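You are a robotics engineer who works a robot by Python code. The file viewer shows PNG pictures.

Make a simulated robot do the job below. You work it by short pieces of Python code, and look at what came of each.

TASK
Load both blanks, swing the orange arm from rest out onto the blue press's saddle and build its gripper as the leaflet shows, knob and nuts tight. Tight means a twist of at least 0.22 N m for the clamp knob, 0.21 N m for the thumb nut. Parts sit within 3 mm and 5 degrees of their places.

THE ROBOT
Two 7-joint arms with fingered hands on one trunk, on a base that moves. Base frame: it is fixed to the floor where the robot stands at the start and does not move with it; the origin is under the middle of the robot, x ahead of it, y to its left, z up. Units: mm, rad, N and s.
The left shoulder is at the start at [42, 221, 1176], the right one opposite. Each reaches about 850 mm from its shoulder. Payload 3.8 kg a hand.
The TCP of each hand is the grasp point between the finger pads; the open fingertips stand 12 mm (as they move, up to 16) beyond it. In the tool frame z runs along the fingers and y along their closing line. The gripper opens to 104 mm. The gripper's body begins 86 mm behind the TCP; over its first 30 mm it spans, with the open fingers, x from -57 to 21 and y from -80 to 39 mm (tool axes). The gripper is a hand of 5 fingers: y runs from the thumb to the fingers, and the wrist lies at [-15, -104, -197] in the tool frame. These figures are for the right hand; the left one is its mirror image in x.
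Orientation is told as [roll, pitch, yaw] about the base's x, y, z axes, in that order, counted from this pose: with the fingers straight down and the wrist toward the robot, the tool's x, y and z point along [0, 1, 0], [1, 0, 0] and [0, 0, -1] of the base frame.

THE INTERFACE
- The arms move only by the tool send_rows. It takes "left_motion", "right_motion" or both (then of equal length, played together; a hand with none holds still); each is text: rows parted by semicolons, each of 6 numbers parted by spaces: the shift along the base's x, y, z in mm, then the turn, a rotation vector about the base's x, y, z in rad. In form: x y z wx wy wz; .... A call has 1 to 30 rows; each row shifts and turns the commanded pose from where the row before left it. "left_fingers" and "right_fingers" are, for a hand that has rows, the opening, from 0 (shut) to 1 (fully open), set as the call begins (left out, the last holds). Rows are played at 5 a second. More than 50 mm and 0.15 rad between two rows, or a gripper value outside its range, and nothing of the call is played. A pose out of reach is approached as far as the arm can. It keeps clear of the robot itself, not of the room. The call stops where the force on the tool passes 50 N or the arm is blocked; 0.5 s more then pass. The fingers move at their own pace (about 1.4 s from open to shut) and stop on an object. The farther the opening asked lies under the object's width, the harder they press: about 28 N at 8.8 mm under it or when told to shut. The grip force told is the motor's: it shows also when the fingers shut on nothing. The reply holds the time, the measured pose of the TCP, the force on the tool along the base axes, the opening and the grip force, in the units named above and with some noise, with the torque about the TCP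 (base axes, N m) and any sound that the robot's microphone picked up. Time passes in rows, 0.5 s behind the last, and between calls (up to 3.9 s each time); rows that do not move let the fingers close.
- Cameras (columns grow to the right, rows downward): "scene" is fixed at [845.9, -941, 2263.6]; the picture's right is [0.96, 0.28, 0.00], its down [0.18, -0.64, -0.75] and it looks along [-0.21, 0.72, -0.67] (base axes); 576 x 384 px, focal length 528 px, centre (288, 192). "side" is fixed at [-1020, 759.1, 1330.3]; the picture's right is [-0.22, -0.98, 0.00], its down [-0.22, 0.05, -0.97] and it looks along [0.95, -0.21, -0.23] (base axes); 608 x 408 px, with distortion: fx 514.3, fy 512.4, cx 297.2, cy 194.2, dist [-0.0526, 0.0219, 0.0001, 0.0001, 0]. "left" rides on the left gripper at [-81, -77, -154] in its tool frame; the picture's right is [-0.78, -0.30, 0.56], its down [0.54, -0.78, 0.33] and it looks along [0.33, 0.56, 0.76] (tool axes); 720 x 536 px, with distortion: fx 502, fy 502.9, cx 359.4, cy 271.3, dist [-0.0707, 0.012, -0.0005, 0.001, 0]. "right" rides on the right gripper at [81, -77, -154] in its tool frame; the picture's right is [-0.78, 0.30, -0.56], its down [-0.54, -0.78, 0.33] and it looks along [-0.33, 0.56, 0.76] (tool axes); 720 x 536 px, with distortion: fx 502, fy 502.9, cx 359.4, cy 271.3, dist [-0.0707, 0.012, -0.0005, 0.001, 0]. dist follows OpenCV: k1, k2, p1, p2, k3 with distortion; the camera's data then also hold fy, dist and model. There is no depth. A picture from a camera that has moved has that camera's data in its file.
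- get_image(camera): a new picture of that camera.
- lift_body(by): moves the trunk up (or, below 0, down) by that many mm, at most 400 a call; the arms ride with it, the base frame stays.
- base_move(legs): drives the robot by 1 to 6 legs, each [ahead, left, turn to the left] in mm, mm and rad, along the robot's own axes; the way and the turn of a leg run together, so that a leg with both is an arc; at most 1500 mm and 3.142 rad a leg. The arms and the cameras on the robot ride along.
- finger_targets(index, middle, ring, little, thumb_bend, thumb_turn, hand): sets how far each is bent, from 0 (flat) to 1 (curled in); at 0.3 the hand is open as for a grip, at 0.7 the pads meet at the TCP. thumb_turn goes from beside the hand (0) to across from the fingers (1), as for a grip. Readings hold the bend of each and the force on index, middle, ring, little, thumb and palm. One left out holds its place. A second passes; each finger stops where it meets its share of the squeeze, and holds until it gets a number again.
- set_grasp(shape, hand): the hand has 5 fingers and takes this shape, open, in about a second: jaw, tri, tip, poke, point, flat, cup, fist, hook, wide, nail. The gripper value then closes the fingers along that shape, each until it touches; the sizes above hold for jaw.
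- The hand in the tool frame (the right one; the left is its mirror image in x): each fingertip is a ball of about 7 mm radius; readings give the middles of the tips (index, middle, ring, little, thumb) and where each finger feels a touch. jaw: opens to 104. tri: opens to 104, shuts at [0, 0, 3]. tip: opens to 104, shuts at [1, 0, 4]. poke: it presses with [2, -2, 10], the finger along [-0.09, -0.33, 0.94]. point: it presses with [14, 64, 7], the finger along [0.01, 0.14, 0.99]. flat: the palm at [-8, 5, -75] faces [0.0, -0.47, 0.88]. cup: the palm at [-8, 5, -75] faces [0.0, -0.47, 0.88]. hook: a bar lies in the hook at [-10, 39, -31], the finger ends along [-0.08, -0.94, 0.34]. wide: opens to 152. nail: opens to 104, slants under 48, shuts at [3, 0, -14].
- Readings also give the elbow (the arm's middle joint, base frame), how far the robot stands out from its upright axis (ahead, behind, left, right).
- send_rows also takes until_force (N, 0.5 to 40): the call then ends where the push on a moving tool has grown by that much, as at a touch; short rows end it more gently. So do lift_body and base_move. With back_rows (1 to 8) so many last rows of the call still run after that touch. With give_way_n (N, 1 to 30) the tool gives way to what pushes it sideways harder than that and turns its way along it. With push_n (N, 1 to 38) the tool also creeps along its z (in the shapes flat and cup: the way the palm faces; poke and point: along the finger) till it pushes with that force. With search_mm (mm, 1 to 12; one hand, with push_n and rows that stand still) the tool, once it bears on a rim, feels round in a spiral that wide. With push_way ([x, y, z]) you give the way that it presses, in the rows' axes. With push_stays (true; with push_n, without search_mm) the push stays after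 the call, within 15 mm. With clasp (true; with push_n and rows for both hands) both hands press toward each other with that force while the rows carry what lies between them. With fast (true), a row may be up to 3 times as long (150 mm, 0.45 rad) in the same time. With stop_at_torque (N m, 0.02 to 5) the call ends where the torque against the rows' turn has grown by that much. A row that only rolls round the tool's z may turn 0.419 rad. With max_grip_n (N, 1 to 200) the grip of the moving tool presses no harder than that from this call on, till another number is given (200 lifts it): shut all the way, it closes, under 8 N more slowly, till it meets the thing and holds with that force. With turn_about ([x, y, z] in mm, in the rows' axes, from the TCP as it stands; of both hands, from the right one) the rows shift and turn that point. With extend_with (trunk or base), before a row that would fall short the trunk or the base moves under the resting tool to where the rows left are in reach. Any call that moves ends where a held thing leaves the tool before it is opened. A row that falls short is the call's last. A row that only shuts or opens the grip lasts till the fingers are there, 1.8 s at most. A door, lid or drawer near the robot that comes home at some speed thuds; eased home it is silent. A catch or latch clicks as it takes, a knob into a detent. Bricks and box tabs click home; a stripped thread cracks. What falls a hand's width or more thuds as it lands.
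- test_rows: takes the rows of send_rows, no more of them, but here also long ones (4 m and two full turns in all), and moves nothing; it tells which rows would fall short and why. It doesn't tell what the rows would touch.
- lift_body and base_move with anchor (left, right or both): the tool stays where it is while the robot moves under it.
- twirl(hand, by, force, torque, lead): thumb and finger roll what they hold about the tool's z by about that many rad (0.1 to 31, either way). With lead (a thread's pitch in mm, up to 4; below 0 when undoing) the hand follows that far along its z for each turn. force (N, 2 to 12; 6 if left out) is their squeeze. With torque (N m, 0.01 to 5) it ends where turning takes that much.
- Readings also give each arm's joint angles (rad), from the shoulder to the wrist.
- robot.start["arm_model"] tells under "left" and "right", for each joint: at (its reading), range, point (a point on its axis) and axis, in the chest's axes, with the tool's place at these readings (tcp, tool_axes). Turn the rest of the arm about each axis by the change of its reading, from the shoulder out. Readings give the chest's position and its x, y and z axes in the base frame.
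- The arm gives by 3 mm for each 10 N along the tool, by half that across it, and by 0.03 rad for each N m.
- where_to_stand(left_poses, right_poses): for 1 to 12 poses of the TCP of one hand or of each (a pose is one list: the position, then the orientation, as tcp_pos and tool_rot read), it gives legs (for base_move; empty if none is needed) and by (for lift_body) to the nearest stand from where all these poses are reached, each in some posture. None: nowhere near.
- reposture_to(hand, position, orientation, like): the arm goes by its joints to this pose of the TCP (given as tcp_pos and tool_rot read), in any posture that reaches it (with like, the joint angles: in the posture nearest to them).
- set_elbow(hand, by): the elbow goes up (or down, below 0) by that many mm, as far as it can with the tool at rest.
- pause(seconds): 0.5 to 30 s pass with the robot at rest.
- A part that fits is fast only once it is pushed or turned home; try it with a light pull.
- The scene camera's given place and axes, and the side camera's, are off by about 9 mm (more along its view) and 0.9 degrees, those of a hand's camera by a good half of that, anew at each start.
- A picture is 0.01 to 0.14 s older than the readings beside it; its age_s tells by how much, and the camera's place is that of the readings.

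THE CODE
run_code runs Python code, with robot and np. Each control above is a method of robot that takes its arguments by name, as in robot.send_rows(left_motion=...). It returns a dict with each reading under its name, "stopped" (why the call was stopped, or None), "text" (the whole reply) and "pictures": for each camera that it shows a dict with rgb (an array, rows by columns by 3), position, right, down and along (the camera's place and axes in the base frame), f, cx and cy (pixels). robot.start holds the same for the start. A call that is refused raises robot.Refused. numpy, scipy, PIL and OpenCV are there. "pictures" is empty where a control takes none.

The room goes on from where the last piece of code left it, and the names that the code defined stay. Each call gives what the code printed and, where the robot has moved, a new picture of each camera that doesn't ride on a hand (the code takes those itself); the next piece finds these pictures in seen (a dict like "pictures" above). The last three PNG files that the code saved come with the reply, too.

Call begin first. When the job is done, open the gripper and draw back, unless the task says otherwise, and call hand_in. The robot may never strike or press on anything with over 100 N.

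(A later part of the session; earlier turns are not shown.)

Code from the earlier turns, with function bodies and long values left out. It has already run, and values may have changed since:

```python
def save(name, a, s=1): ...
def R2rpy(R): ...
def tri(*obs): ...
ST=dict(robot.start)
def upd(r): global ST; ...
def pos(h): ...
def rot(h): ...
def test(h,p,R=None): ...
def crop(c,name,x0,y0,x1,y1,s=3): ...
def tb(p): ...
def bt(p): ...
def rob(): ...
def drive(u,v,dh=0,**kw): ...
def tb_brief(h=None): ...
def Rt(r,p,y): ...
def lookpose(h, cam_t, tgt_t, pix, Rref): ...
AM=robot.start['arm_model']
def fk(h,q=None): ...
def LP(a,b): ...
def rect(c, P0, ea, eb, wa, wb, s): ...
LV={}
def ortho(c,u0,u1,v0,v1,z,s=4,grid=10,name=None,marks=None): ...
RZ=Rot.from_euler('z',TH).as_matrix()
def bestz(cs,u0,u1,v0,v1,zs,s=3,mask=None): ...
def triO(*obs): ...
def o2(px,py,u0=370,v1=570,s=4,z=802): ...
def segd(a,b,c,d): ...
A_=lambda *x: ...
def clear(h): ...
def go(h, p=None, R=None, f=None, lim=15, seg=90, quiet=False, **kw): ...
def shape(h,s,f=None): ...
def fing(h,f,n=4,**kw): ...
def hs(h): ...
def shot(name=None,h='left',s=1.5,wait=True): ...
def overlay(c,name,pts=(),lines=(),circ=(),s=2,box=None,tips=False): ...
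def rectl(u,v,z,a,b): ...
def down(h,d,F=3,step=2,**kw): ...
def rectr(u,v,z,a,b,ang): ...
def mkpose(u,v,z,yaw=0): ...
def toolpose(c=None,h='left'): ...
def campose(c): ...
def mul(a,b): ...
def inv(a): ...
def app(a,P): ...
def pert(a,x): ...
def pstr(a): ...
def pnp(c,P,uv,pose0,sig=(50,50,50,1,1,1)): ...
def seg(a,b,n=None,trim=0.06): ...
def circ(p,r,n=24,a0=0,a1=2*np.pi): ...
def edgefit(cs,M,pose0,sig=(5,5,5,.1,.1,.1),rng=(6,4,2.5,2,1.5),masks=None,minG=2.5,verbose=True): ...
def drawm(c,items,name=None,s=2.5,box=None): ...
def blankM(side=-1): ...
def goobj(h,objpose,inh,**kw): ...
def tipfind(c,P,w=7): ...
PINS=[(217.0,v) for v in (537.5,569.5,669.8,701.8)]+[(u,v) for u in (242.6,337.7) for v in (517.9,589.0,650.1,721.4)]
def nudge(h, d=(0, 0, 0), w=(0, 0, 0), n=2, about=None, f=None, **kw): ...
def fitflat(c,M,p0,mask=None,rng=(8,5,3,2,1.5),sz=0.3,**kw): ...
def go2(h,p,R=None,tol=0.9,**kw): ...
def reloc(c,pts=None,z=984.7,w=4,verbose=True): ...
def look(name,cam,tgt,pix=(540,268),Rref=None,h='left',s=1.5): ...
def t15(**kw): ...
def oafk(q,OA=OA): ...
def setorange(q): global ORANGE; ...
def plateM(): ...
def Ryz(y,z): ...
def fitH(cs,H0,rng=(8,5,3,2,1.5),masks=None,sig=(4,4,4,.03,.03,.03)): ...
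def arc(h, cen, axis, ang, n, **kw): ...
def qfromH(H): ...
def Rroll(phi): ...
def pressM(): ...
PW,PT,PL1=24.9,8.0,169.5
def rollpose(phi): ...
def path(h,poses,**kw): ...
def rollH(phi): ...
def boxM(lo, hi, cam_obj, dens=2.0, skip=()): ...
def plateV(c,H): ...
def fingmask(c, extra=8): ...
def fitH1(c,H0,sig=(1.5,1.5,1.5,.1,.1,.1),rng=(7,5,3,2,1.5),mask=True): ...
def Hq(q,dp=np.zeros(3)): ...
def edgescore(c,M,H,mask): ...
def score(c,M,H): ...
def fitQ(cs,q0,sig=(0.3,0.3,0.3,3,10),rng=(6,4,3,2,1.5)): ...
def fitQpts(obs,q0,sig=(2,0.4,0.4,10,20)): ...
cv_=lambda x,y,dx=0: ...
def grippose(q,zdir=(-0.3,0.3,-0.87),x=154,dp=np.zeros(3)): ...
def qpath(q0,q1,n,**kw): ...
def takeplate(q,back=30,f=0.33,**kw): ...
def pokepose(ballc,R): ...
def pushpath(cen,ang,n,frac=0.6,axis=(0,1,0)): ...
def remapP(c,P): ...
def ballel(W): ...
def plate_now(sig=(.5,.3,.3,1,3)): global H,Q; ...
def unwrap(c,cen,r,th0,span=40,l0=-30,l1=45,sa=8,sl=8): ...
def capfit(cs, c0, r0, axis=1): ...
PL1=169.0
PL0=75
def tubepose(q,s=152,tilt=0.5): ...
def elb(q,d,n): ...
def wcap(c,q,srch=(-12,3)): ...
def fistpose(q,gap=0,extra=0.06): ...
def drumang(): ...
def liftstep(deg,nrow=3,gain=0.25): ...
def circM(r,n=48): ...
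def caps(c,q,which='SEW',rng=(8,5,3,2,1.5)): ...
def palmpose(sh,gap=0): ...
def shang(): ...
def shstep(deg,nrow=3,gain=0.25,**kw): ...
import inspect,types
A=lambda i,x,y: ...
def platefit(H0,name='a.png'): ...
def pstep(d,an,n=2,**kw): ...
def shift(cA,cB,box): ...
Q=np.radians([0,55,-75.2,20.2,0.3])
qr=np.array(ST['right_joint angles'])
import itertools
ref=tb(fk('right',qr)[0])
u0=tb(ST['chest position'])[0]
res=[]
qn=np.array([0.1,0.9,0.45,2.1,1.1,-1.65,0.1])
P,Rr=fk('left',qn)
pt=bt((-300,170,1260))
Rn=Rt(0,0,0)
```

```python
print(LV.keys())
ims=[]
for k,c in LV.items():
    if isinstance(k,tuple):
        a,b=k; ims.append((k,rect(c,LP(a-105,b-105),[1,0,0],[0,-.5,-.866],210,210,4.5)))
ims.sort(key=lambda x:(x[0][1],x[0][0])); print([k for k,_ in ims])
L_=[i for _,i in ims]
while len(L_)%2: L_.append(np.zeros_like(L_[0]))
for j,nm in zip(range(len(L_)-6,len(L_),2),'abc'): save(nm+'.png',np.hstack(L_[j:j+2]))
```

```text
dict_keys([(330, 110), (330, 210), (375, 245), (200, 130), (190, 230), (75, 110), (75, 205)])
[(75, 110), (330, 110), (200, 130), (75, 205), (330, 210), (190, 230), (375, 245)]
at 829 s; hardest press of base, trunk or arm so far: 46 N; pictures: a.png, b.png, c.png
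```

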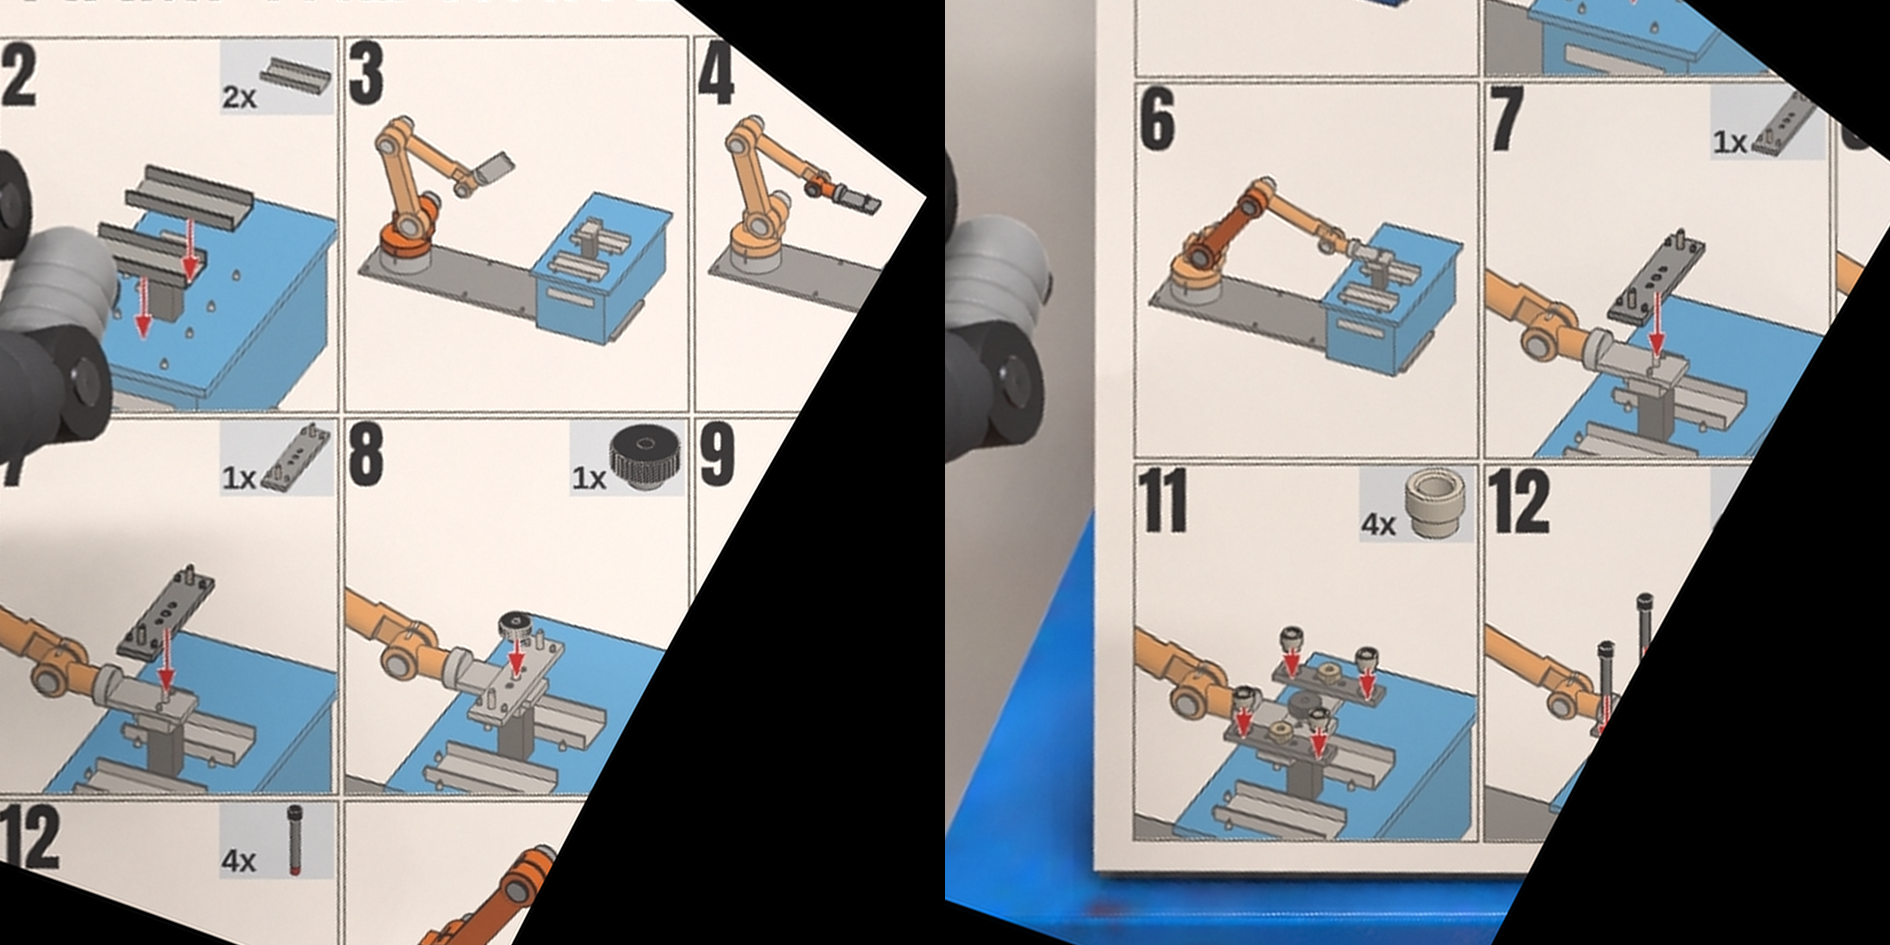

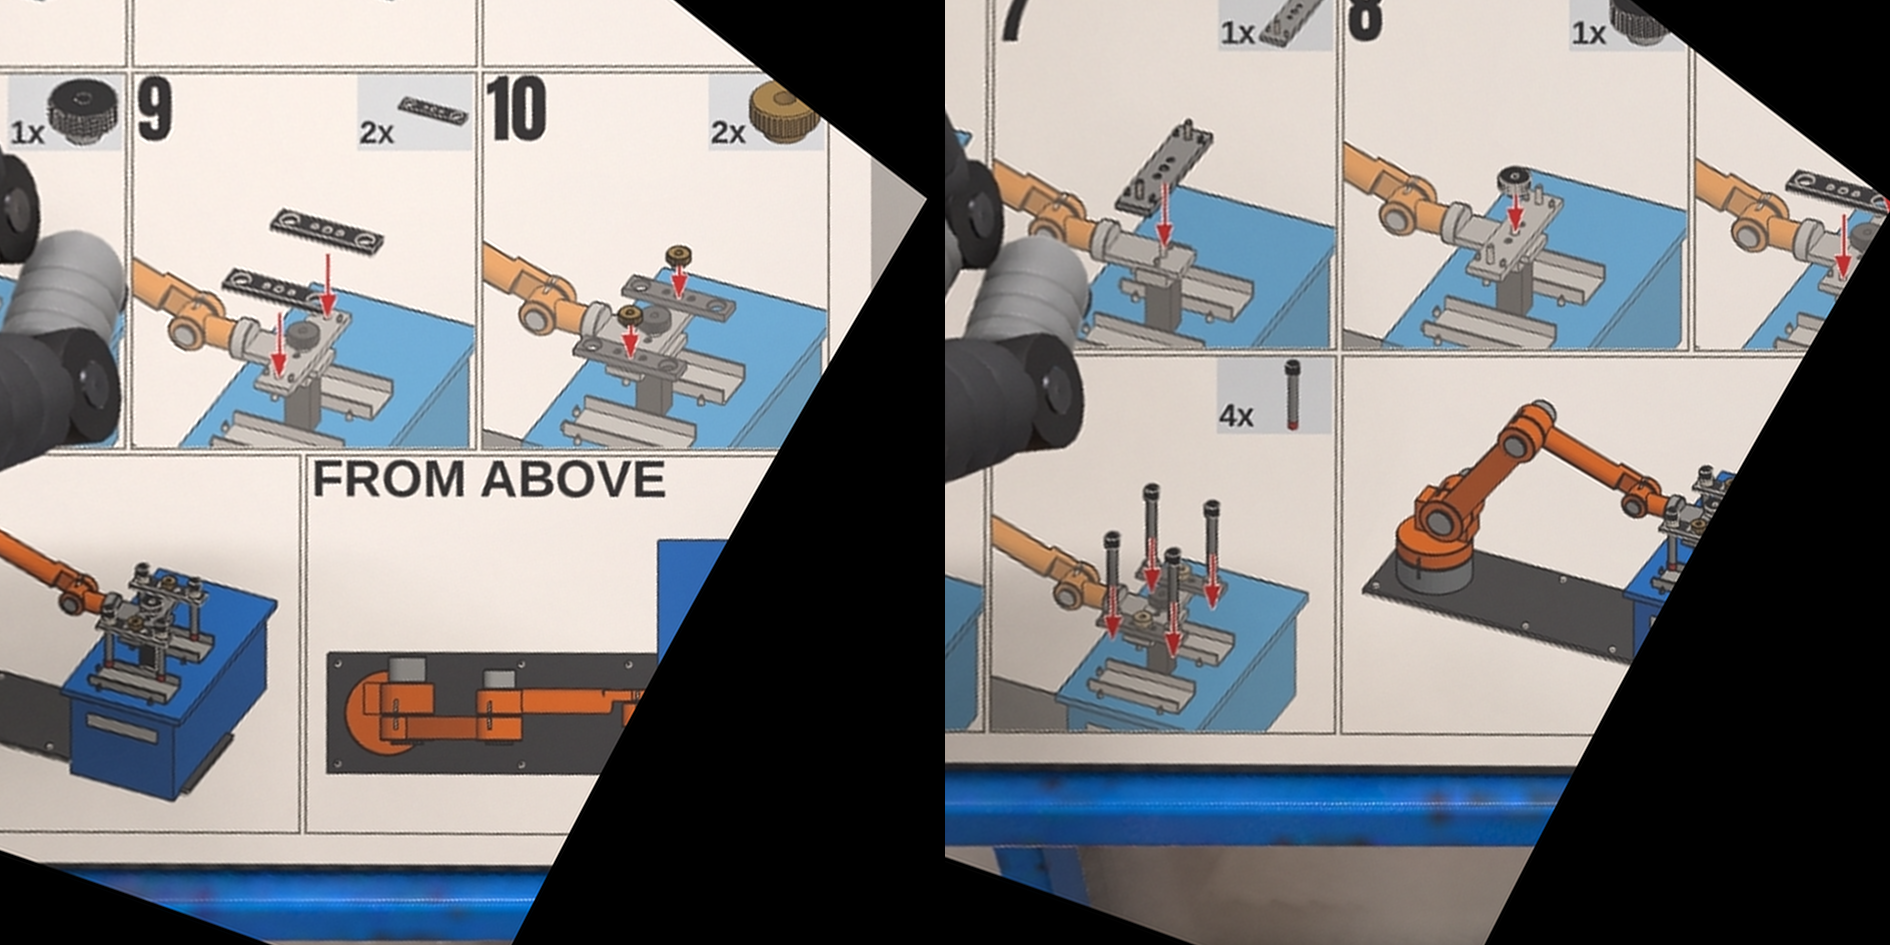

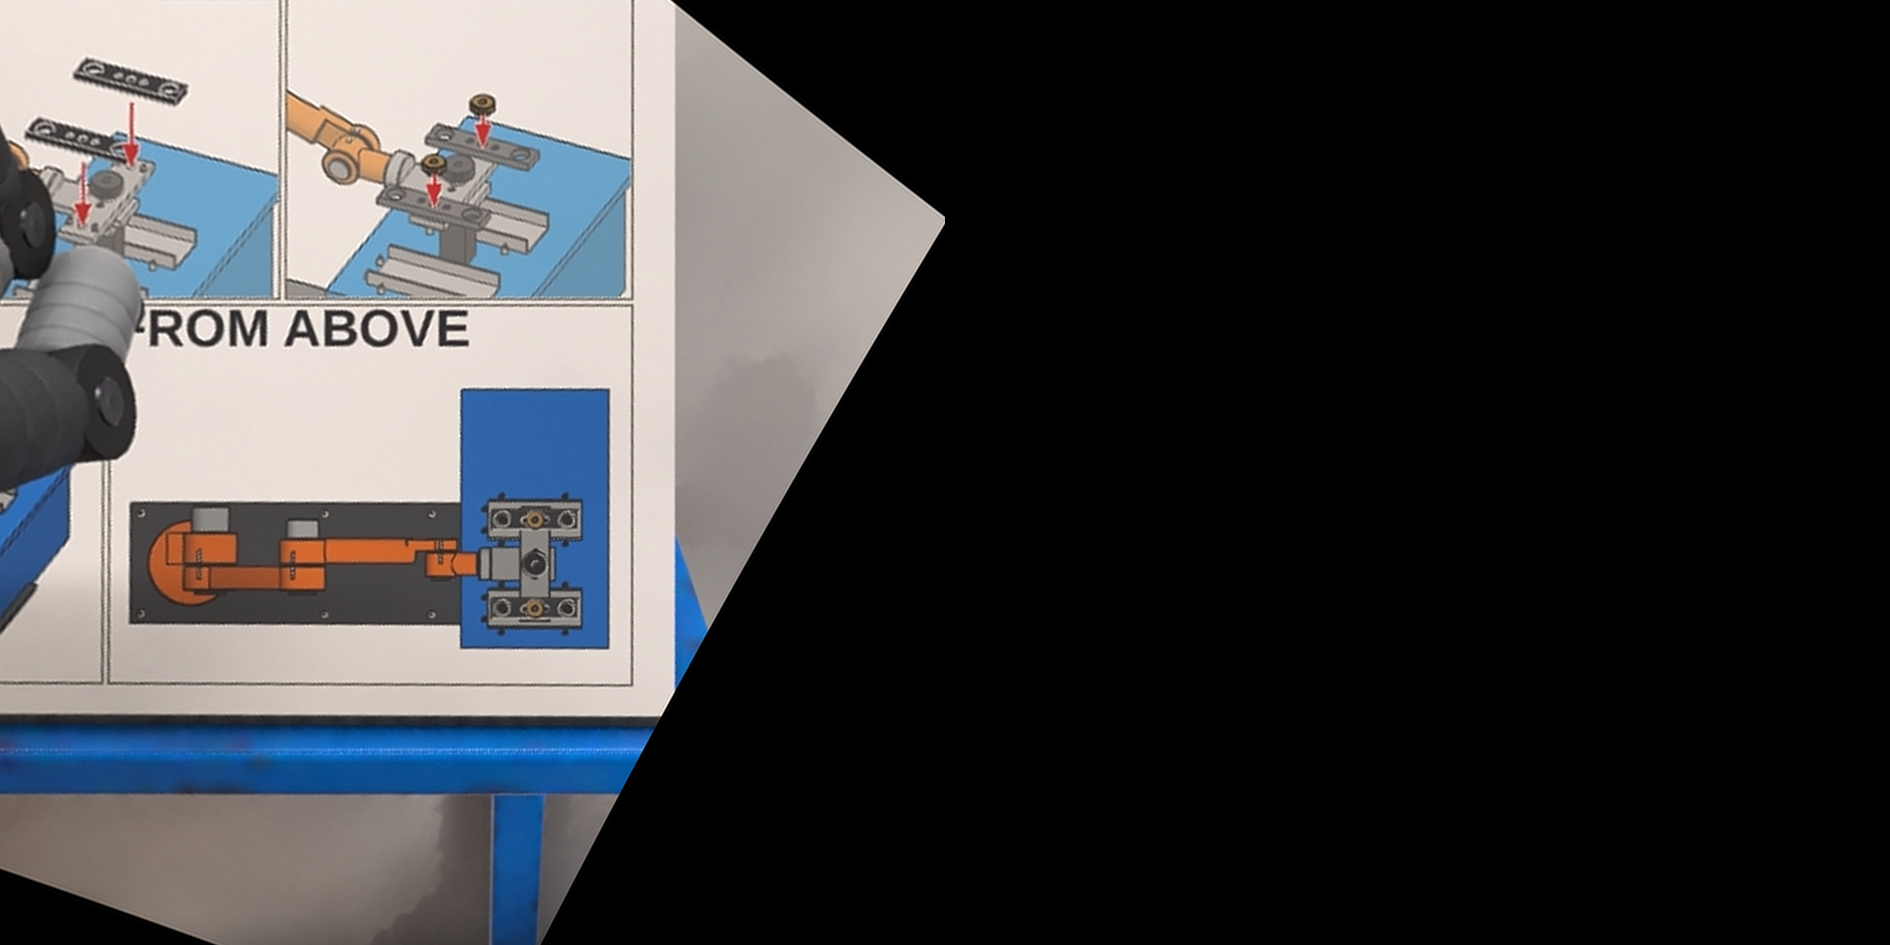

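```python
drive(370,-60); drive(370,40)
tb_brief()
shape('left','tri',0.6)
for cam,Rr in [((260,480,1290),Rt(0,0,0)),((200,560,1300),Rt(0,0,-0.8)),((330,520,1290),Rt(0,0,0))]:
    p,R=lookpose('left',cam,(293,619,1060),(520,230),Rr); print(tb(p).round(),R2rpy(RZ.T@R),test('left',p,R).split('\n')[0])
```

```text
drive (array([371.268, -62.564]), np.float64(-0.012338668851224366)) None
drive (array([371.286,  36.24 ]), np.float64(0.0026613311487756475)) None
left p [  61.81   434.261 1261.7  ] F [ 0.686 -0.331  0.1  ] M [ 0.014 -0.001  0.02 ] w 96.0 g 0.1 elb [-139.989   87.208 1338.7  ] q [0.237, 1.381, 0.084, 2.292, 1.218, -1.445, 0.702] stop None
right p [ 733.057  367.852 1251.5  ] F [-0.771  0.124  0.9  ] M [-0.014  0.001 -0.02 ] w 0.0 g 0.1 elb [ 830.946   45.611 1219.2  ] q [-0.148, 0.915, 0.703, 2.416, 1.127, -1.772, 0.347] stop None
[ 208.  566. 1128.] [-0.139 -0.026 -0.08 ] every row is in reach
[ 205.  648. 1131.] [-0.113  0.097 -0.864] every row is in reach
[ 231.  574. 1137.] [0.095 0.112 0.063] every row is in reach
at 837 s; hardest press of base, trunk or arm so far: 46 N; pictures: scene, side
```

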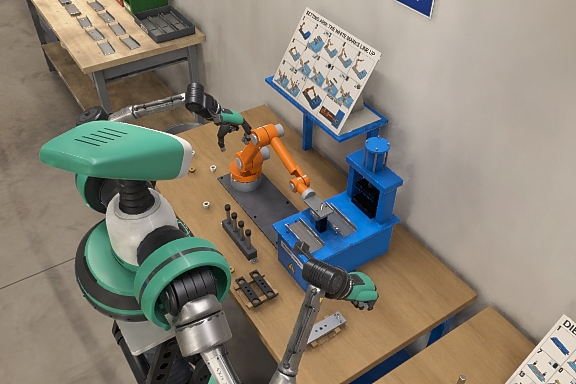

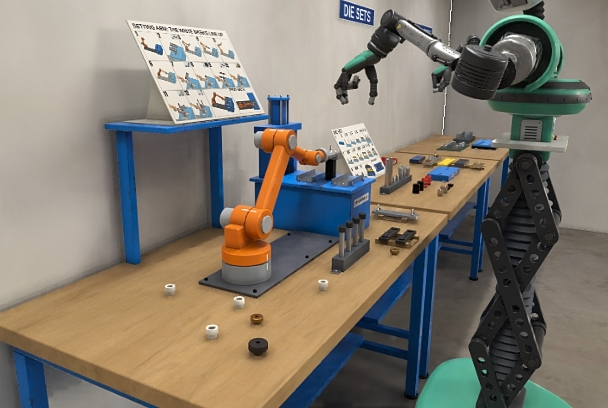

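```python
fing('left',0.3)
go('left',(200,520,1230),Rt(0,0,0))
P1=[look('p0',(260,470,1305),(293,619,1060),(520,230),Rt(0,0,0),s=0),
 look('p1',(370,520,1305),(293,619,1060),(520,230),Rt(0,0,0),s=0),
 look('p2',(300,590,1320),(293,619,1060),(520,230),Rt(0,0,-0.4),s=0),
 look('p3',(190,560,1315),(293,619,1060),(520,230),Rt(0,0,-0.8),s=0)]
for c,nm in zip([P1[0],P1[1],P1[3]],'abc'): overlay(c,nm+'.png',pts=[(*p,984.7) for p in PINS]+[(292.75,619.65,1069.5),(292.75,619.65,1093.5)],s=2.5,box=(300,0,720,450))
```

```text
left at [ 198.6  520.1 1229.5] err 1.5 0.007 clear (244, 'elbow-orange2') elb [ -41.  240. 1258.] q [0.93, 0.75, -0.672, 2.049, 0.768, -1.728, 0.808]
p0 tcp [ 206.  556. 1144.] [-0.132 -0.028 -0.076]
left at [ 205.5  555.7 1144.3] err 1.0 0.003 clear (183, 'wrist-orange3') elb [ -43.  212. 1223.] q [0.724, 0.77, -0.661, 1.923, 0.744, -1.356, 0.717]
p1 tcp [ 250.  564. 1164.] [0.219 0.12  0.141]
left at [ 251.1  565.4 1162.4] err 2.3 0.006 clear (197, 'wrist-orange4') elb [  53.  295. 1253.] q [1.052, 0.414, -0.932, 1.648, 0.501, -1.848, 0.836]
p2 tcp [ 223.  627. 1150.] [ 0.029  0.429 -0.362]
left at [ 223.   626.1 1152. ] err 2.1 0.003 clear (119, 'wrist-box3') elb [  83.  324. 1294.] q [1.218, 0.29, -0.826, 0.998, 0.867, -1.655, 0.089]
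p3 tcp [ 198.  646. 1145.] [-0.131  0.094 -0.875]
left at [ 199.5  645.8 1146.2] err 1.4 0.003 clear (94, 'wrist-box3') elb [  54.  306. 1280.] q [1.119, 0.389, -0.623, 0.958, 1.173, -1.471, -0.553]
at 852 s; hardest press of base, trunk or arm so far: 46 N; pictures: scene, side, a.png, b.png, c.png
```

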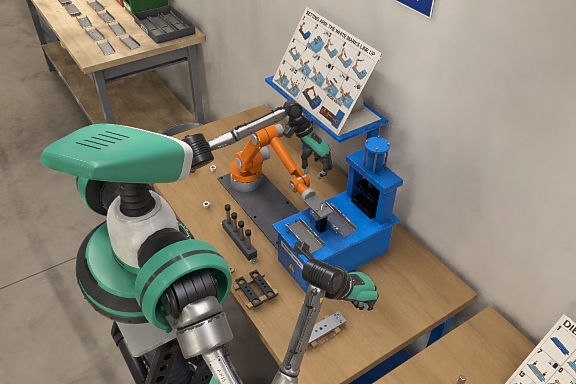

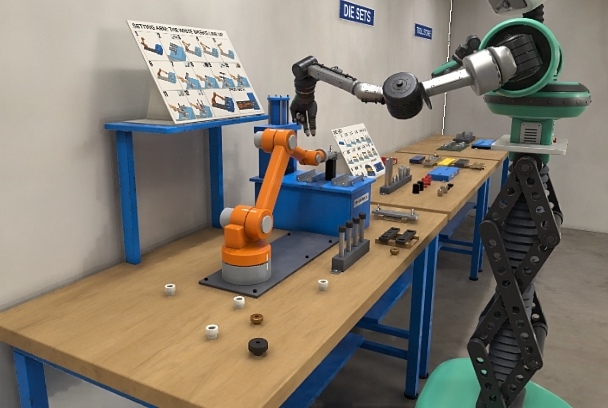

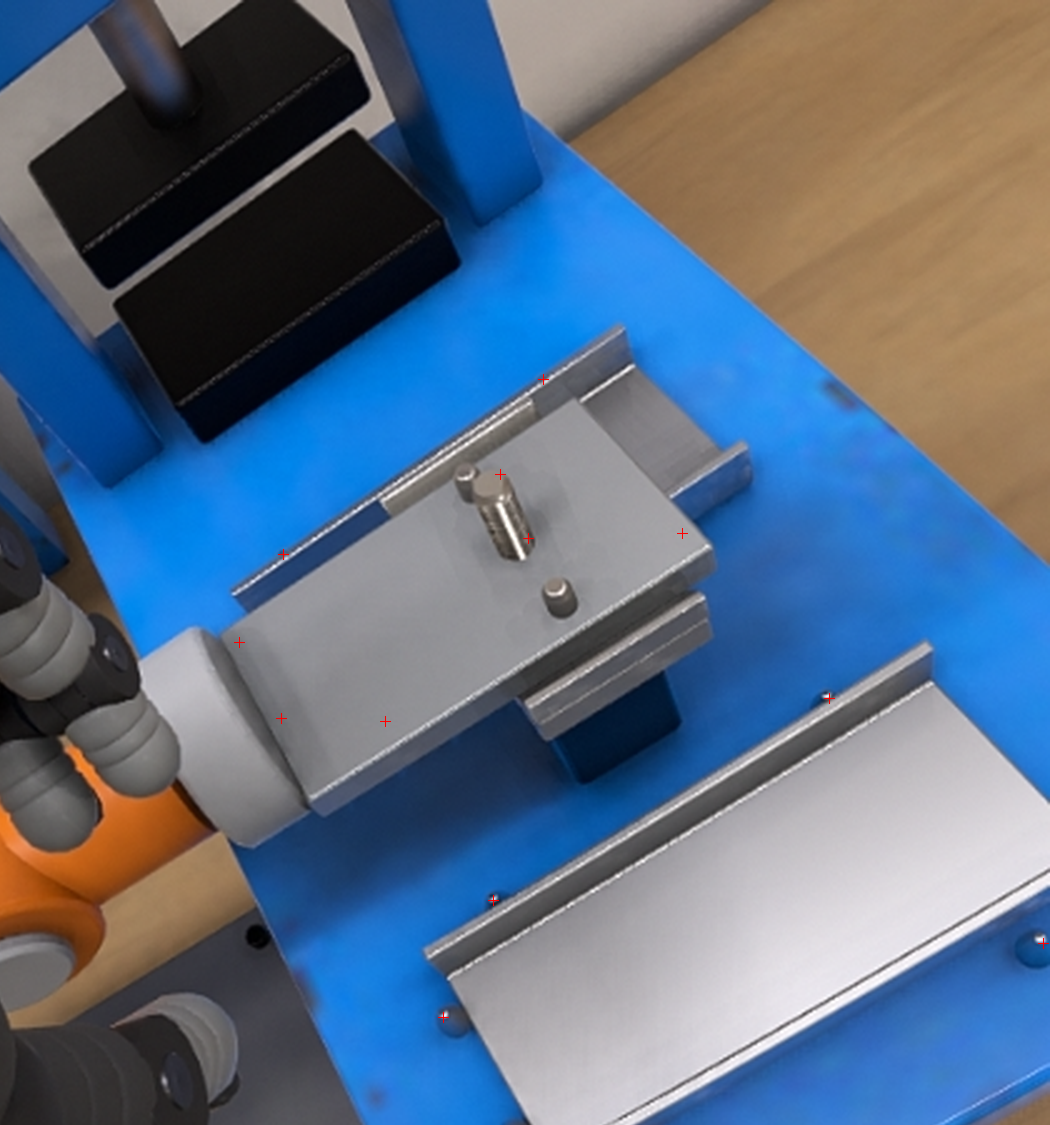

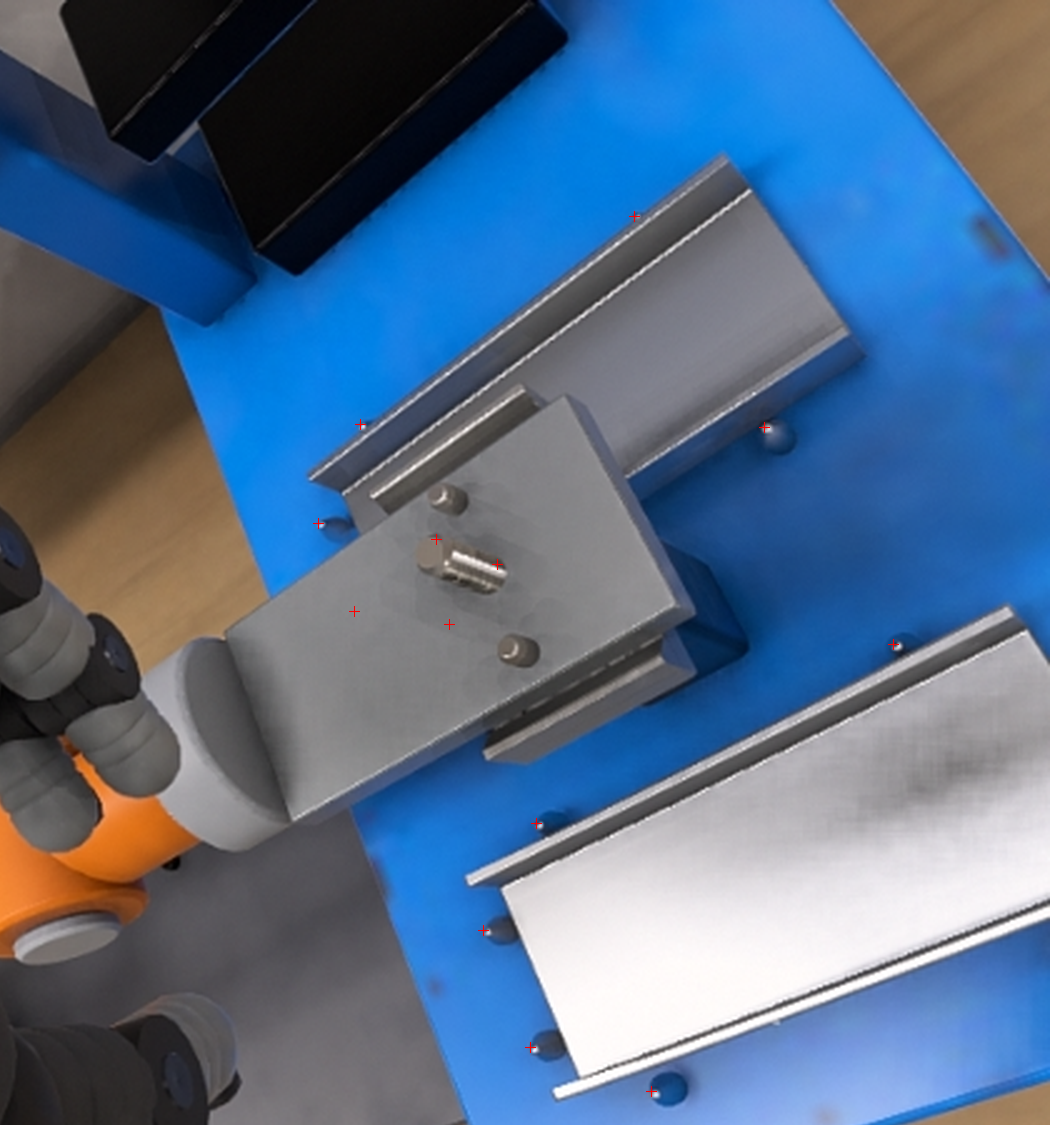

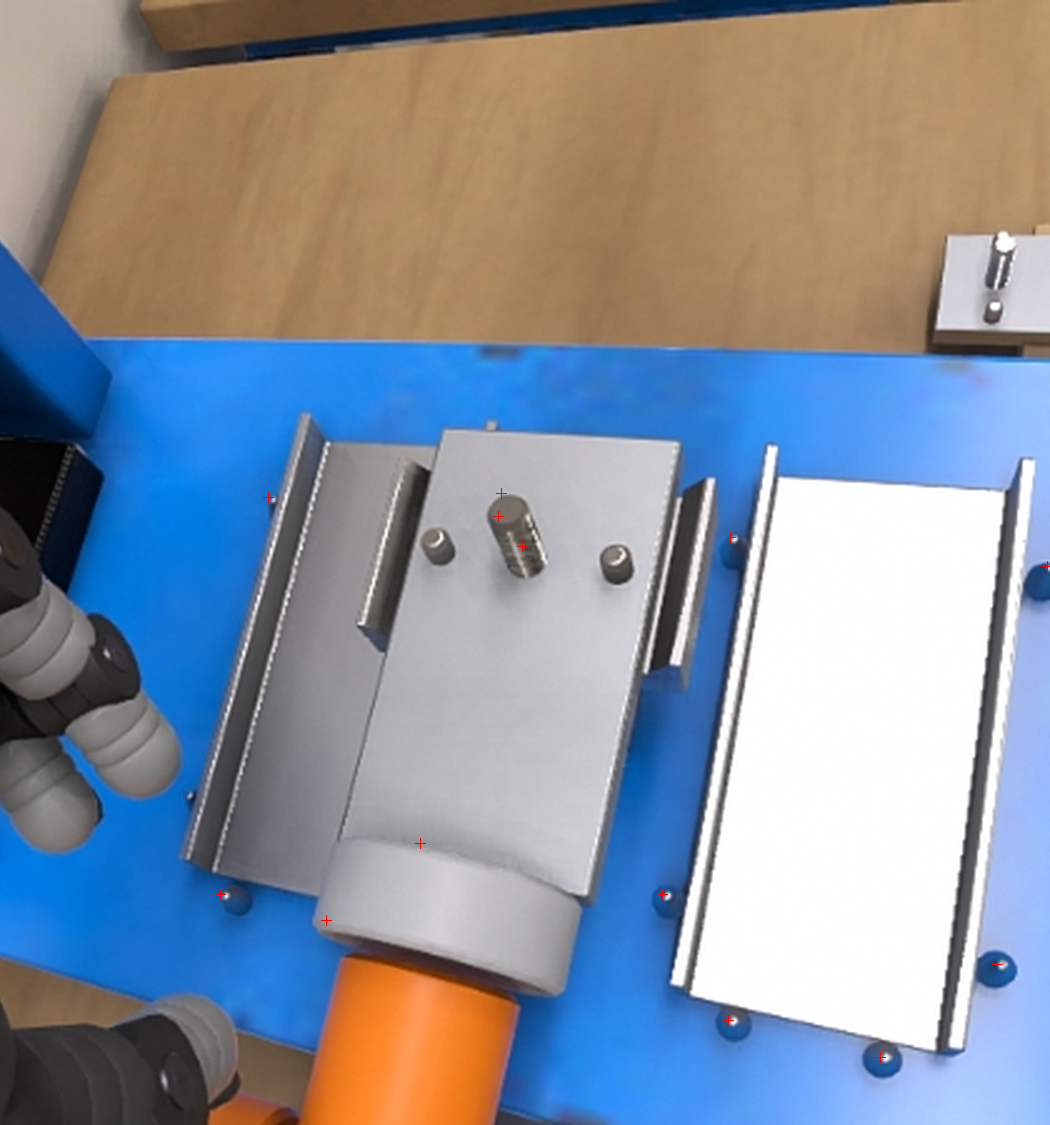

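```python
PR=[reloc(dict(c)) for c in P1]
def ob(c,x,y,s=2.5,x0=300,y0=0): return (c,((x+.5)/s-.5+x0,(y+.5)/s-.5+y0))
a,b,_,cc=PR
for nm,o in dict(stud=[ob(a,491,488),ob(b,429,555),ob(cc,508,512)],dn=[ob(a,556,588),ob(b,510,650),ob(cc,614,557)],df=[ob(a,465,474),ob(b,438,495),ob(cc,434,541)],
  pFR=[ob(a,713,548),ob(b,680,605),ob(cc,679,443)],pBR=[ob(a,578,398),ob(b,566,396),ob(cc,444,431)],pFL=[ob(a,311,797),ob(b,291,820),ob(cc,588,896)],
  sFL=[ob(a,527,709),ob(b,487,752),ob(cc,683,665)],sFR=[ob(a,703,598),ob(b,664,650),ob(cc,713,481)],sBL=[ob(a,381,503),ob(b,371,493),ob(cc,360,625)],sBR=[ob(a,531,401),ob(b,519,387),ob(cc,401,462)]).items():
    P,e=tri(*o); print(nm,tb(P).round(1),e)
H0=Hq(Q)
Hf=edgefit(PR,np.vstack([seg((PL0+3,-PW,0),(PL1,-PW,0)),seg((PL0+3,PW,0),(PL1,PW,0)),seg((PL1,-PW,0),(PL1,PW,0))]),H0,sig=(8,8,8,.05,.05,.05),rng=(8,5,3,2,1.5))
print(app(Hf,[(140,0,0)]))
```

```text
reloc 7 [ 0.281  0.887 -2.048 -0.001  0.001 -0.   ] [-0.   0.1  0.2  0.2  0.   0.2  0.  -1.1 -1.8 -2.  -0.2  0.3  0.5 -0.2]
reloc 7 [ 0.648 -0.822 -0.138  0.    -0.     0.001] [-0.  -0.1 -0.2 -0.   0.1 -0.1  0.2 -0.  -0.1  0.1 -0.1 -0.   0.   0.1]
reloc 6 [ 1.169 -1.326 -1.012  0.    -0.    -0.   ] [-0.3 -0.3  0.2  0.2 -0.1 -0.3  2.7  0.1 -0.1  0.2 -0.1  0. ]
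reloc 7 [ 0.274 -1.02  -0.916 -0.     0.001  0.001] [-0.   0.1 -0.1 -0.   1.5  0.8 -0.4 -0.1 -0.   0.2 -0.1 -0.3  0.2 -0.3]
stud [ 289.5  618.9 1093.2] [0.3, 0.1, 0.2]
dn [ 289.7  601.3 1076.7] [0.5, 0.5, 0.3]
df [ 289.5  637.4 1076.8] [0.5, 0.2, 0.4]
pFR [ 319.4  594.9 1068.3] [0.4, 0.2, 0.2]
pBR [ 319.2  643.6 1069. ] [0.8, 0.3, 0.6]
pFL [ 225.8  594.7 1070.2] [0.4, 0.1, 0.5]
sFL [ 272.8  587.3 1067.5] [0.4, 0.9, 0.9]
sFR [ 312.5  588.3 1066.3] [0.2, 1.0, 0.9]
sBL [ 272.3  651.9 1067.2] [0.2, 0.3, 0.2]
sBR [ 311.7  652.  1067.4] [0.7, 0.3, 0.4]
fit pos [ 150.3   619.74 1067.92] rpy(deg) [-1.93 -0.37 -0.08] n 415 / 456 med 0.24
[[ 290.292  619.534 1068.83 ]]
at 852 s; hardest press of base, trunk or arm so far: 46 N; pictures: none, as the robot has not moved
```

```python
Q=np.radians([0,55.65,-76.1,20.45,0]); setorange(Q); k=oafk(Q); print(k['E'],k['W'])
go('left',(190,600,1200),Rt(0,0,-0.4))
cw=look('mw',(150,560,1330),k['W'],(500,230),Rt(0,0,-0.2),s=0)
crop(cw,'a.png',330,60,700,400,3)
for cam,t in (((-50,560,1420),k['E']),((-230,560,1300),k['S'])):
    p,R=lookpose('left',cam,t,(500,230),Rt(0,0,0.2)); print(tb(p).round(),R2rpy(RZ.T@R),test('left',p,R).split('\n')[0])
```

```text
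[ -56.694  619.6   1148.18 ] [ 149.16   619.6   1071.419]
left at [ 190.4  600.4 1201.4] err 1.5 0.007 clear (203, 'wrist-box3') elb [ -17.  259. 1250.] q [0.935, 0.644, -0.613, 1.655, 0.916, -1.45, 0.19]
mw tcp [  79.  598. 1158.] [-0.027  0.321 -0.195]
left at [  78.7  599.7 1157.7] err 1.6 0.002 clear (123, 'wrist-orange2') elb [ -22.  261. 1267.] q [1.014, 0.672, -0.627, 1.316, 0.949, -1.63, 0.131]
[-119.  571. 1243.] [-0.093  0.325  0.159] every row is in reach
[-276.  565. 1115.] [-0.22   0.386  0.072] left hand would fall short: row 3, 4 (row 3: the arm is stretched; short by 6.0 mm and 0.0 rad; no clear posture reaches the last pose from here; it does with the base 71.0 mm ahead and 71.0 to the left and the trunk moved by -150.0; with extend_with the robot looks for a place from which the rows are in reach)
at 857 s; hardest press of base, trunk or arm so far: 46 N; pictures: scene, side, a.png
```

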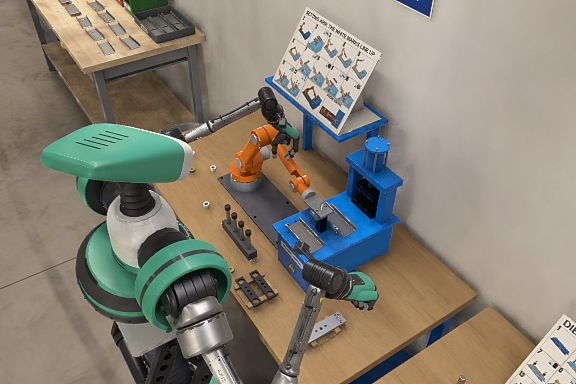

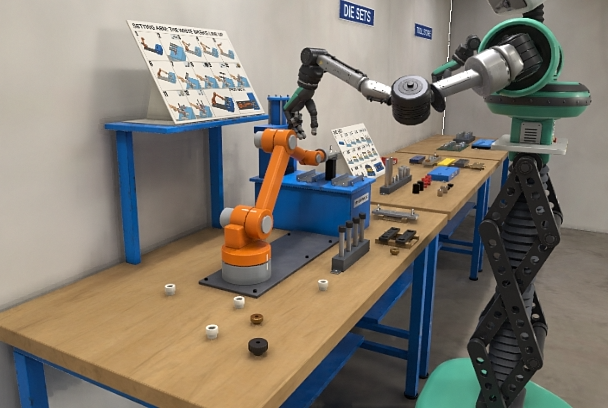

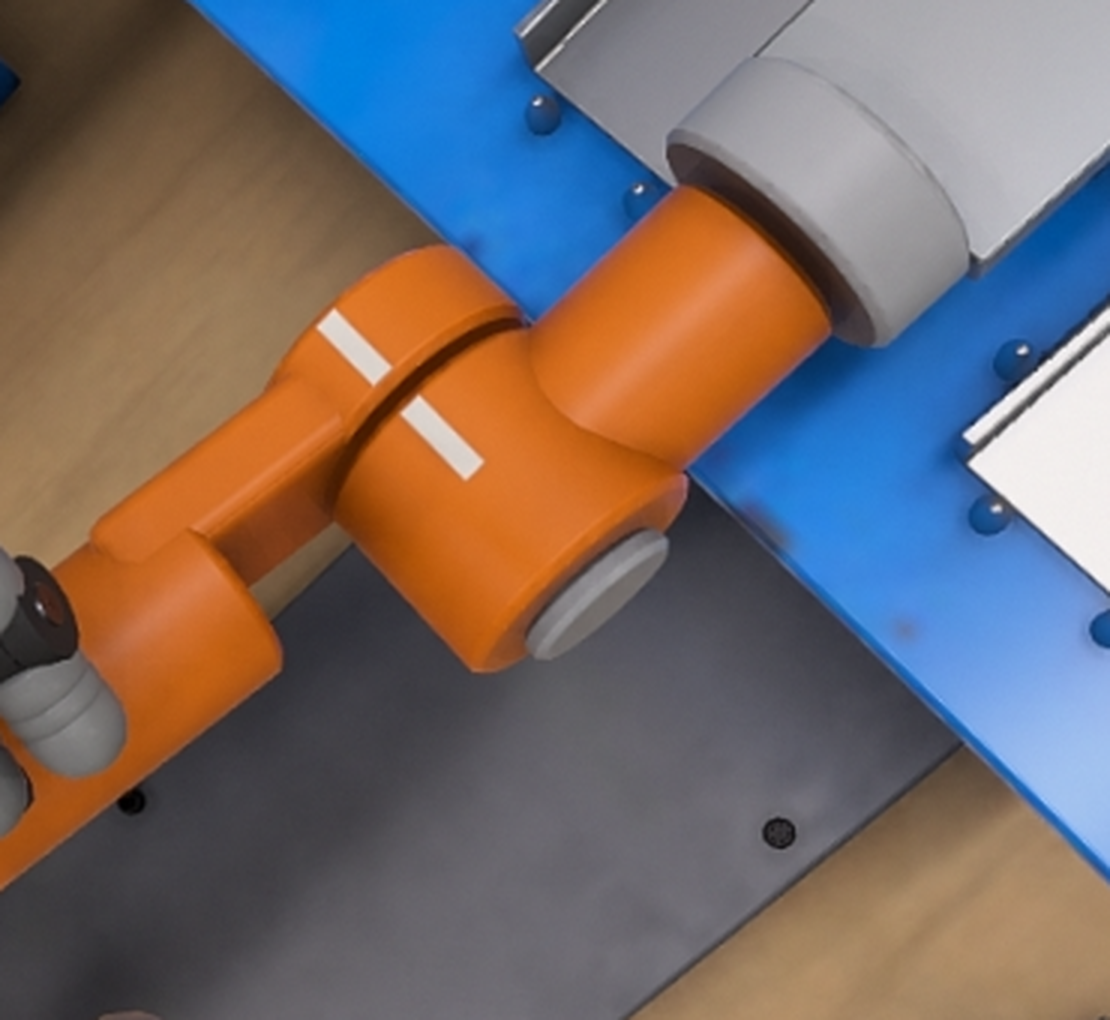

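```python
go('left',(80,590,1260))
ce=look('me',(-50,560,1430),k['E'],(500,230),Rt(0,0,0.2),s=0)
crop(ce,'a.png',330,60,700,400,3)
im=unwrap(cw,k['W'],23,90,l0=-30,l1=45); im2=unwrap(ce,k['E'],33,90,l0=-45,l1=45)
save('b.png',np.vstack([im,im2]))
```

```text
left at [  78.   588.9 1260.9] err 2.4 0.000 clear (216, 'wrist-orange2') elb [ -19.  284. 1311.] q [1.203, 0.653, -0.593, 1.312, 0.979, -1.834, 0.143]
me tcp [-119.  569. 1253.] [-0.093  0.333  0.16 ]
left at [-118.1  567.  1252.4] err 2.6 0.004 clear (202, 'wrist-orange2') elb [ -71.  240. 1332.] q [1.22, 0.887, -0.497, 1.011, 0.972, -1.751, 0.054]
view angle 89.5 [(27.4, 87.22, 8.8), (6.6, 87.26, 8.8)]
view angle 87.9 [(8.6, 113.36, 6.4), (-15.4, 114.22, 6.1)]
at 863 s; hardest press of base, trunk or arm so far: 46 N; pictures: scene, side, a.png, b.png
```

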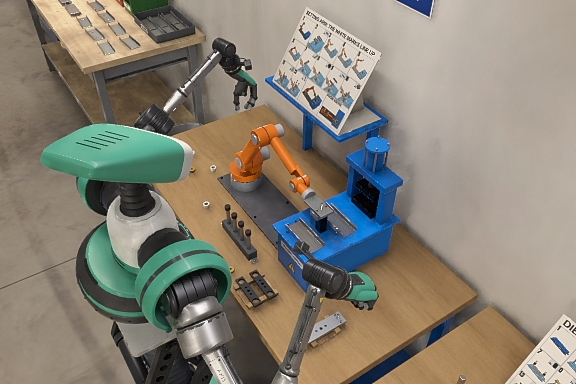

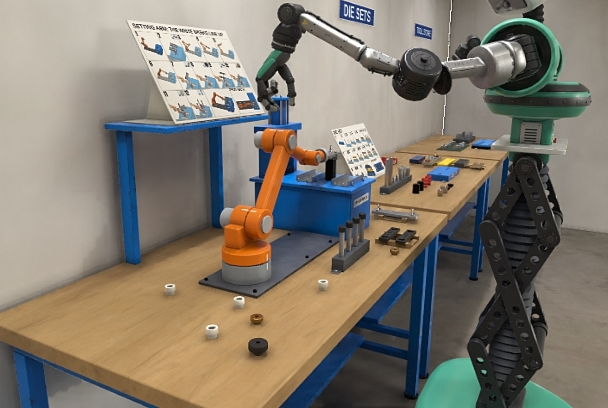

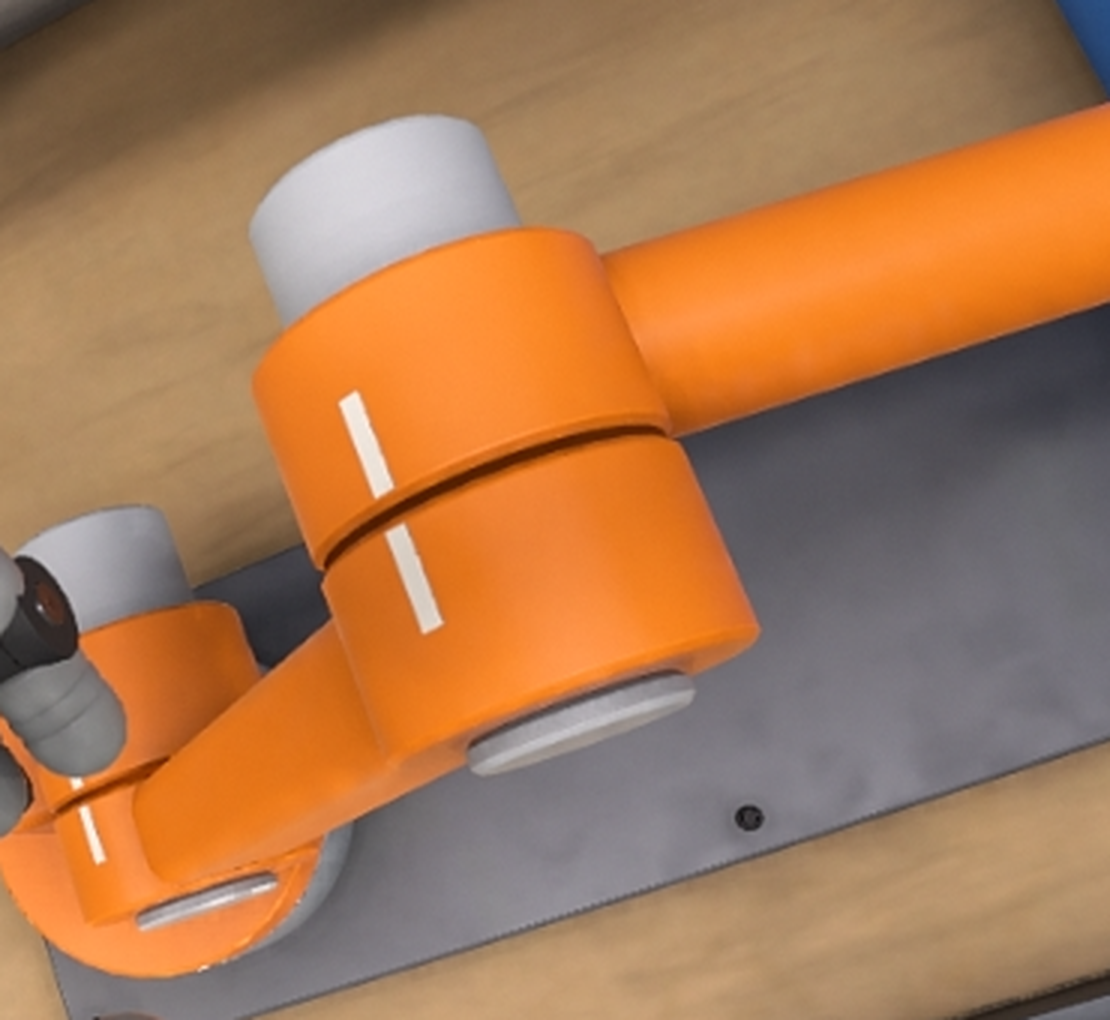

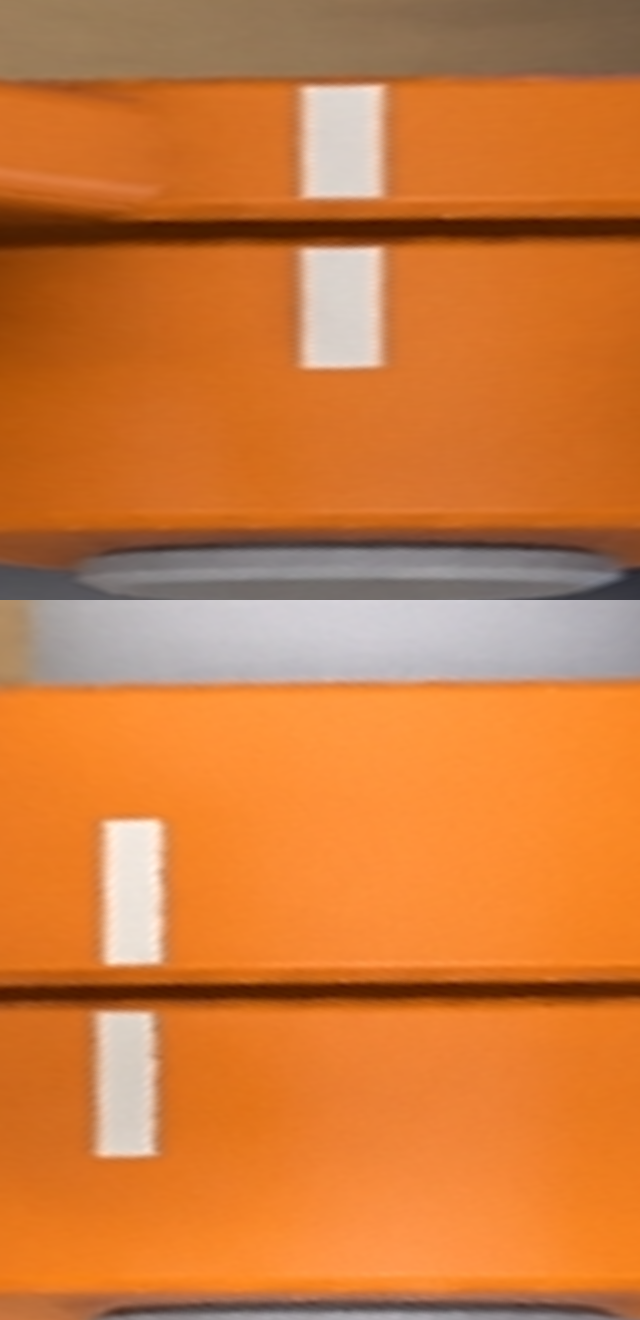

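```python
def tips(h='left'): return tb(pos(h)+np.array(ST[h+'_fingertips'])@rot(h).T)
go('left',(149,625,1255),Rt(0,0,0)); fing('left',0.82)
go2('left',(149.5,625.3,1125),Rt(0,0,0)); print(tips().round(1))
c=shot(None); W_=k['W']
cir=lambda cen,r:[cen+r*A_(np.cos(t),0,np.sin(t)) for t in np.linspace(0,2*np.pi,25)]
overlay(c,'a.png',pts=[(*p,984.7) for p in PINS],lines=[cir(W_+A_(0,-24,0),14),cir(W_+A_(0,35.5,0),23),cir(W_+A_(0,-21,0),23)],s=2,tips=True)
```

```text
left at [ 151.   621.8 1255.4] err 3.8 0.010 clear (224, 'elbow-orange2') elb [ -13.  277. 1282.] q [1.094, 0.63, -0.646, 1.587, 0.752, -1.614, 0.524]
left at [ 148.9  625.2 1125.9] clear (129, 'wrist-orange3') q [0.846, 0.667, -0.702, 1.59, 0.651, -1.342, 0.567]
[[ 157.7  674.6 1122.3]
 [ 139.5  675.2 1122.1]
 [ 124.5  617.8 1180.8]
 [ 111.4  617.2 1187.9]
 [ 149.3  574.9 1123.7]]
at 871 s; hardest press of base, trunk or arm so far: 46 N; pictures: scene, side, a.png
```

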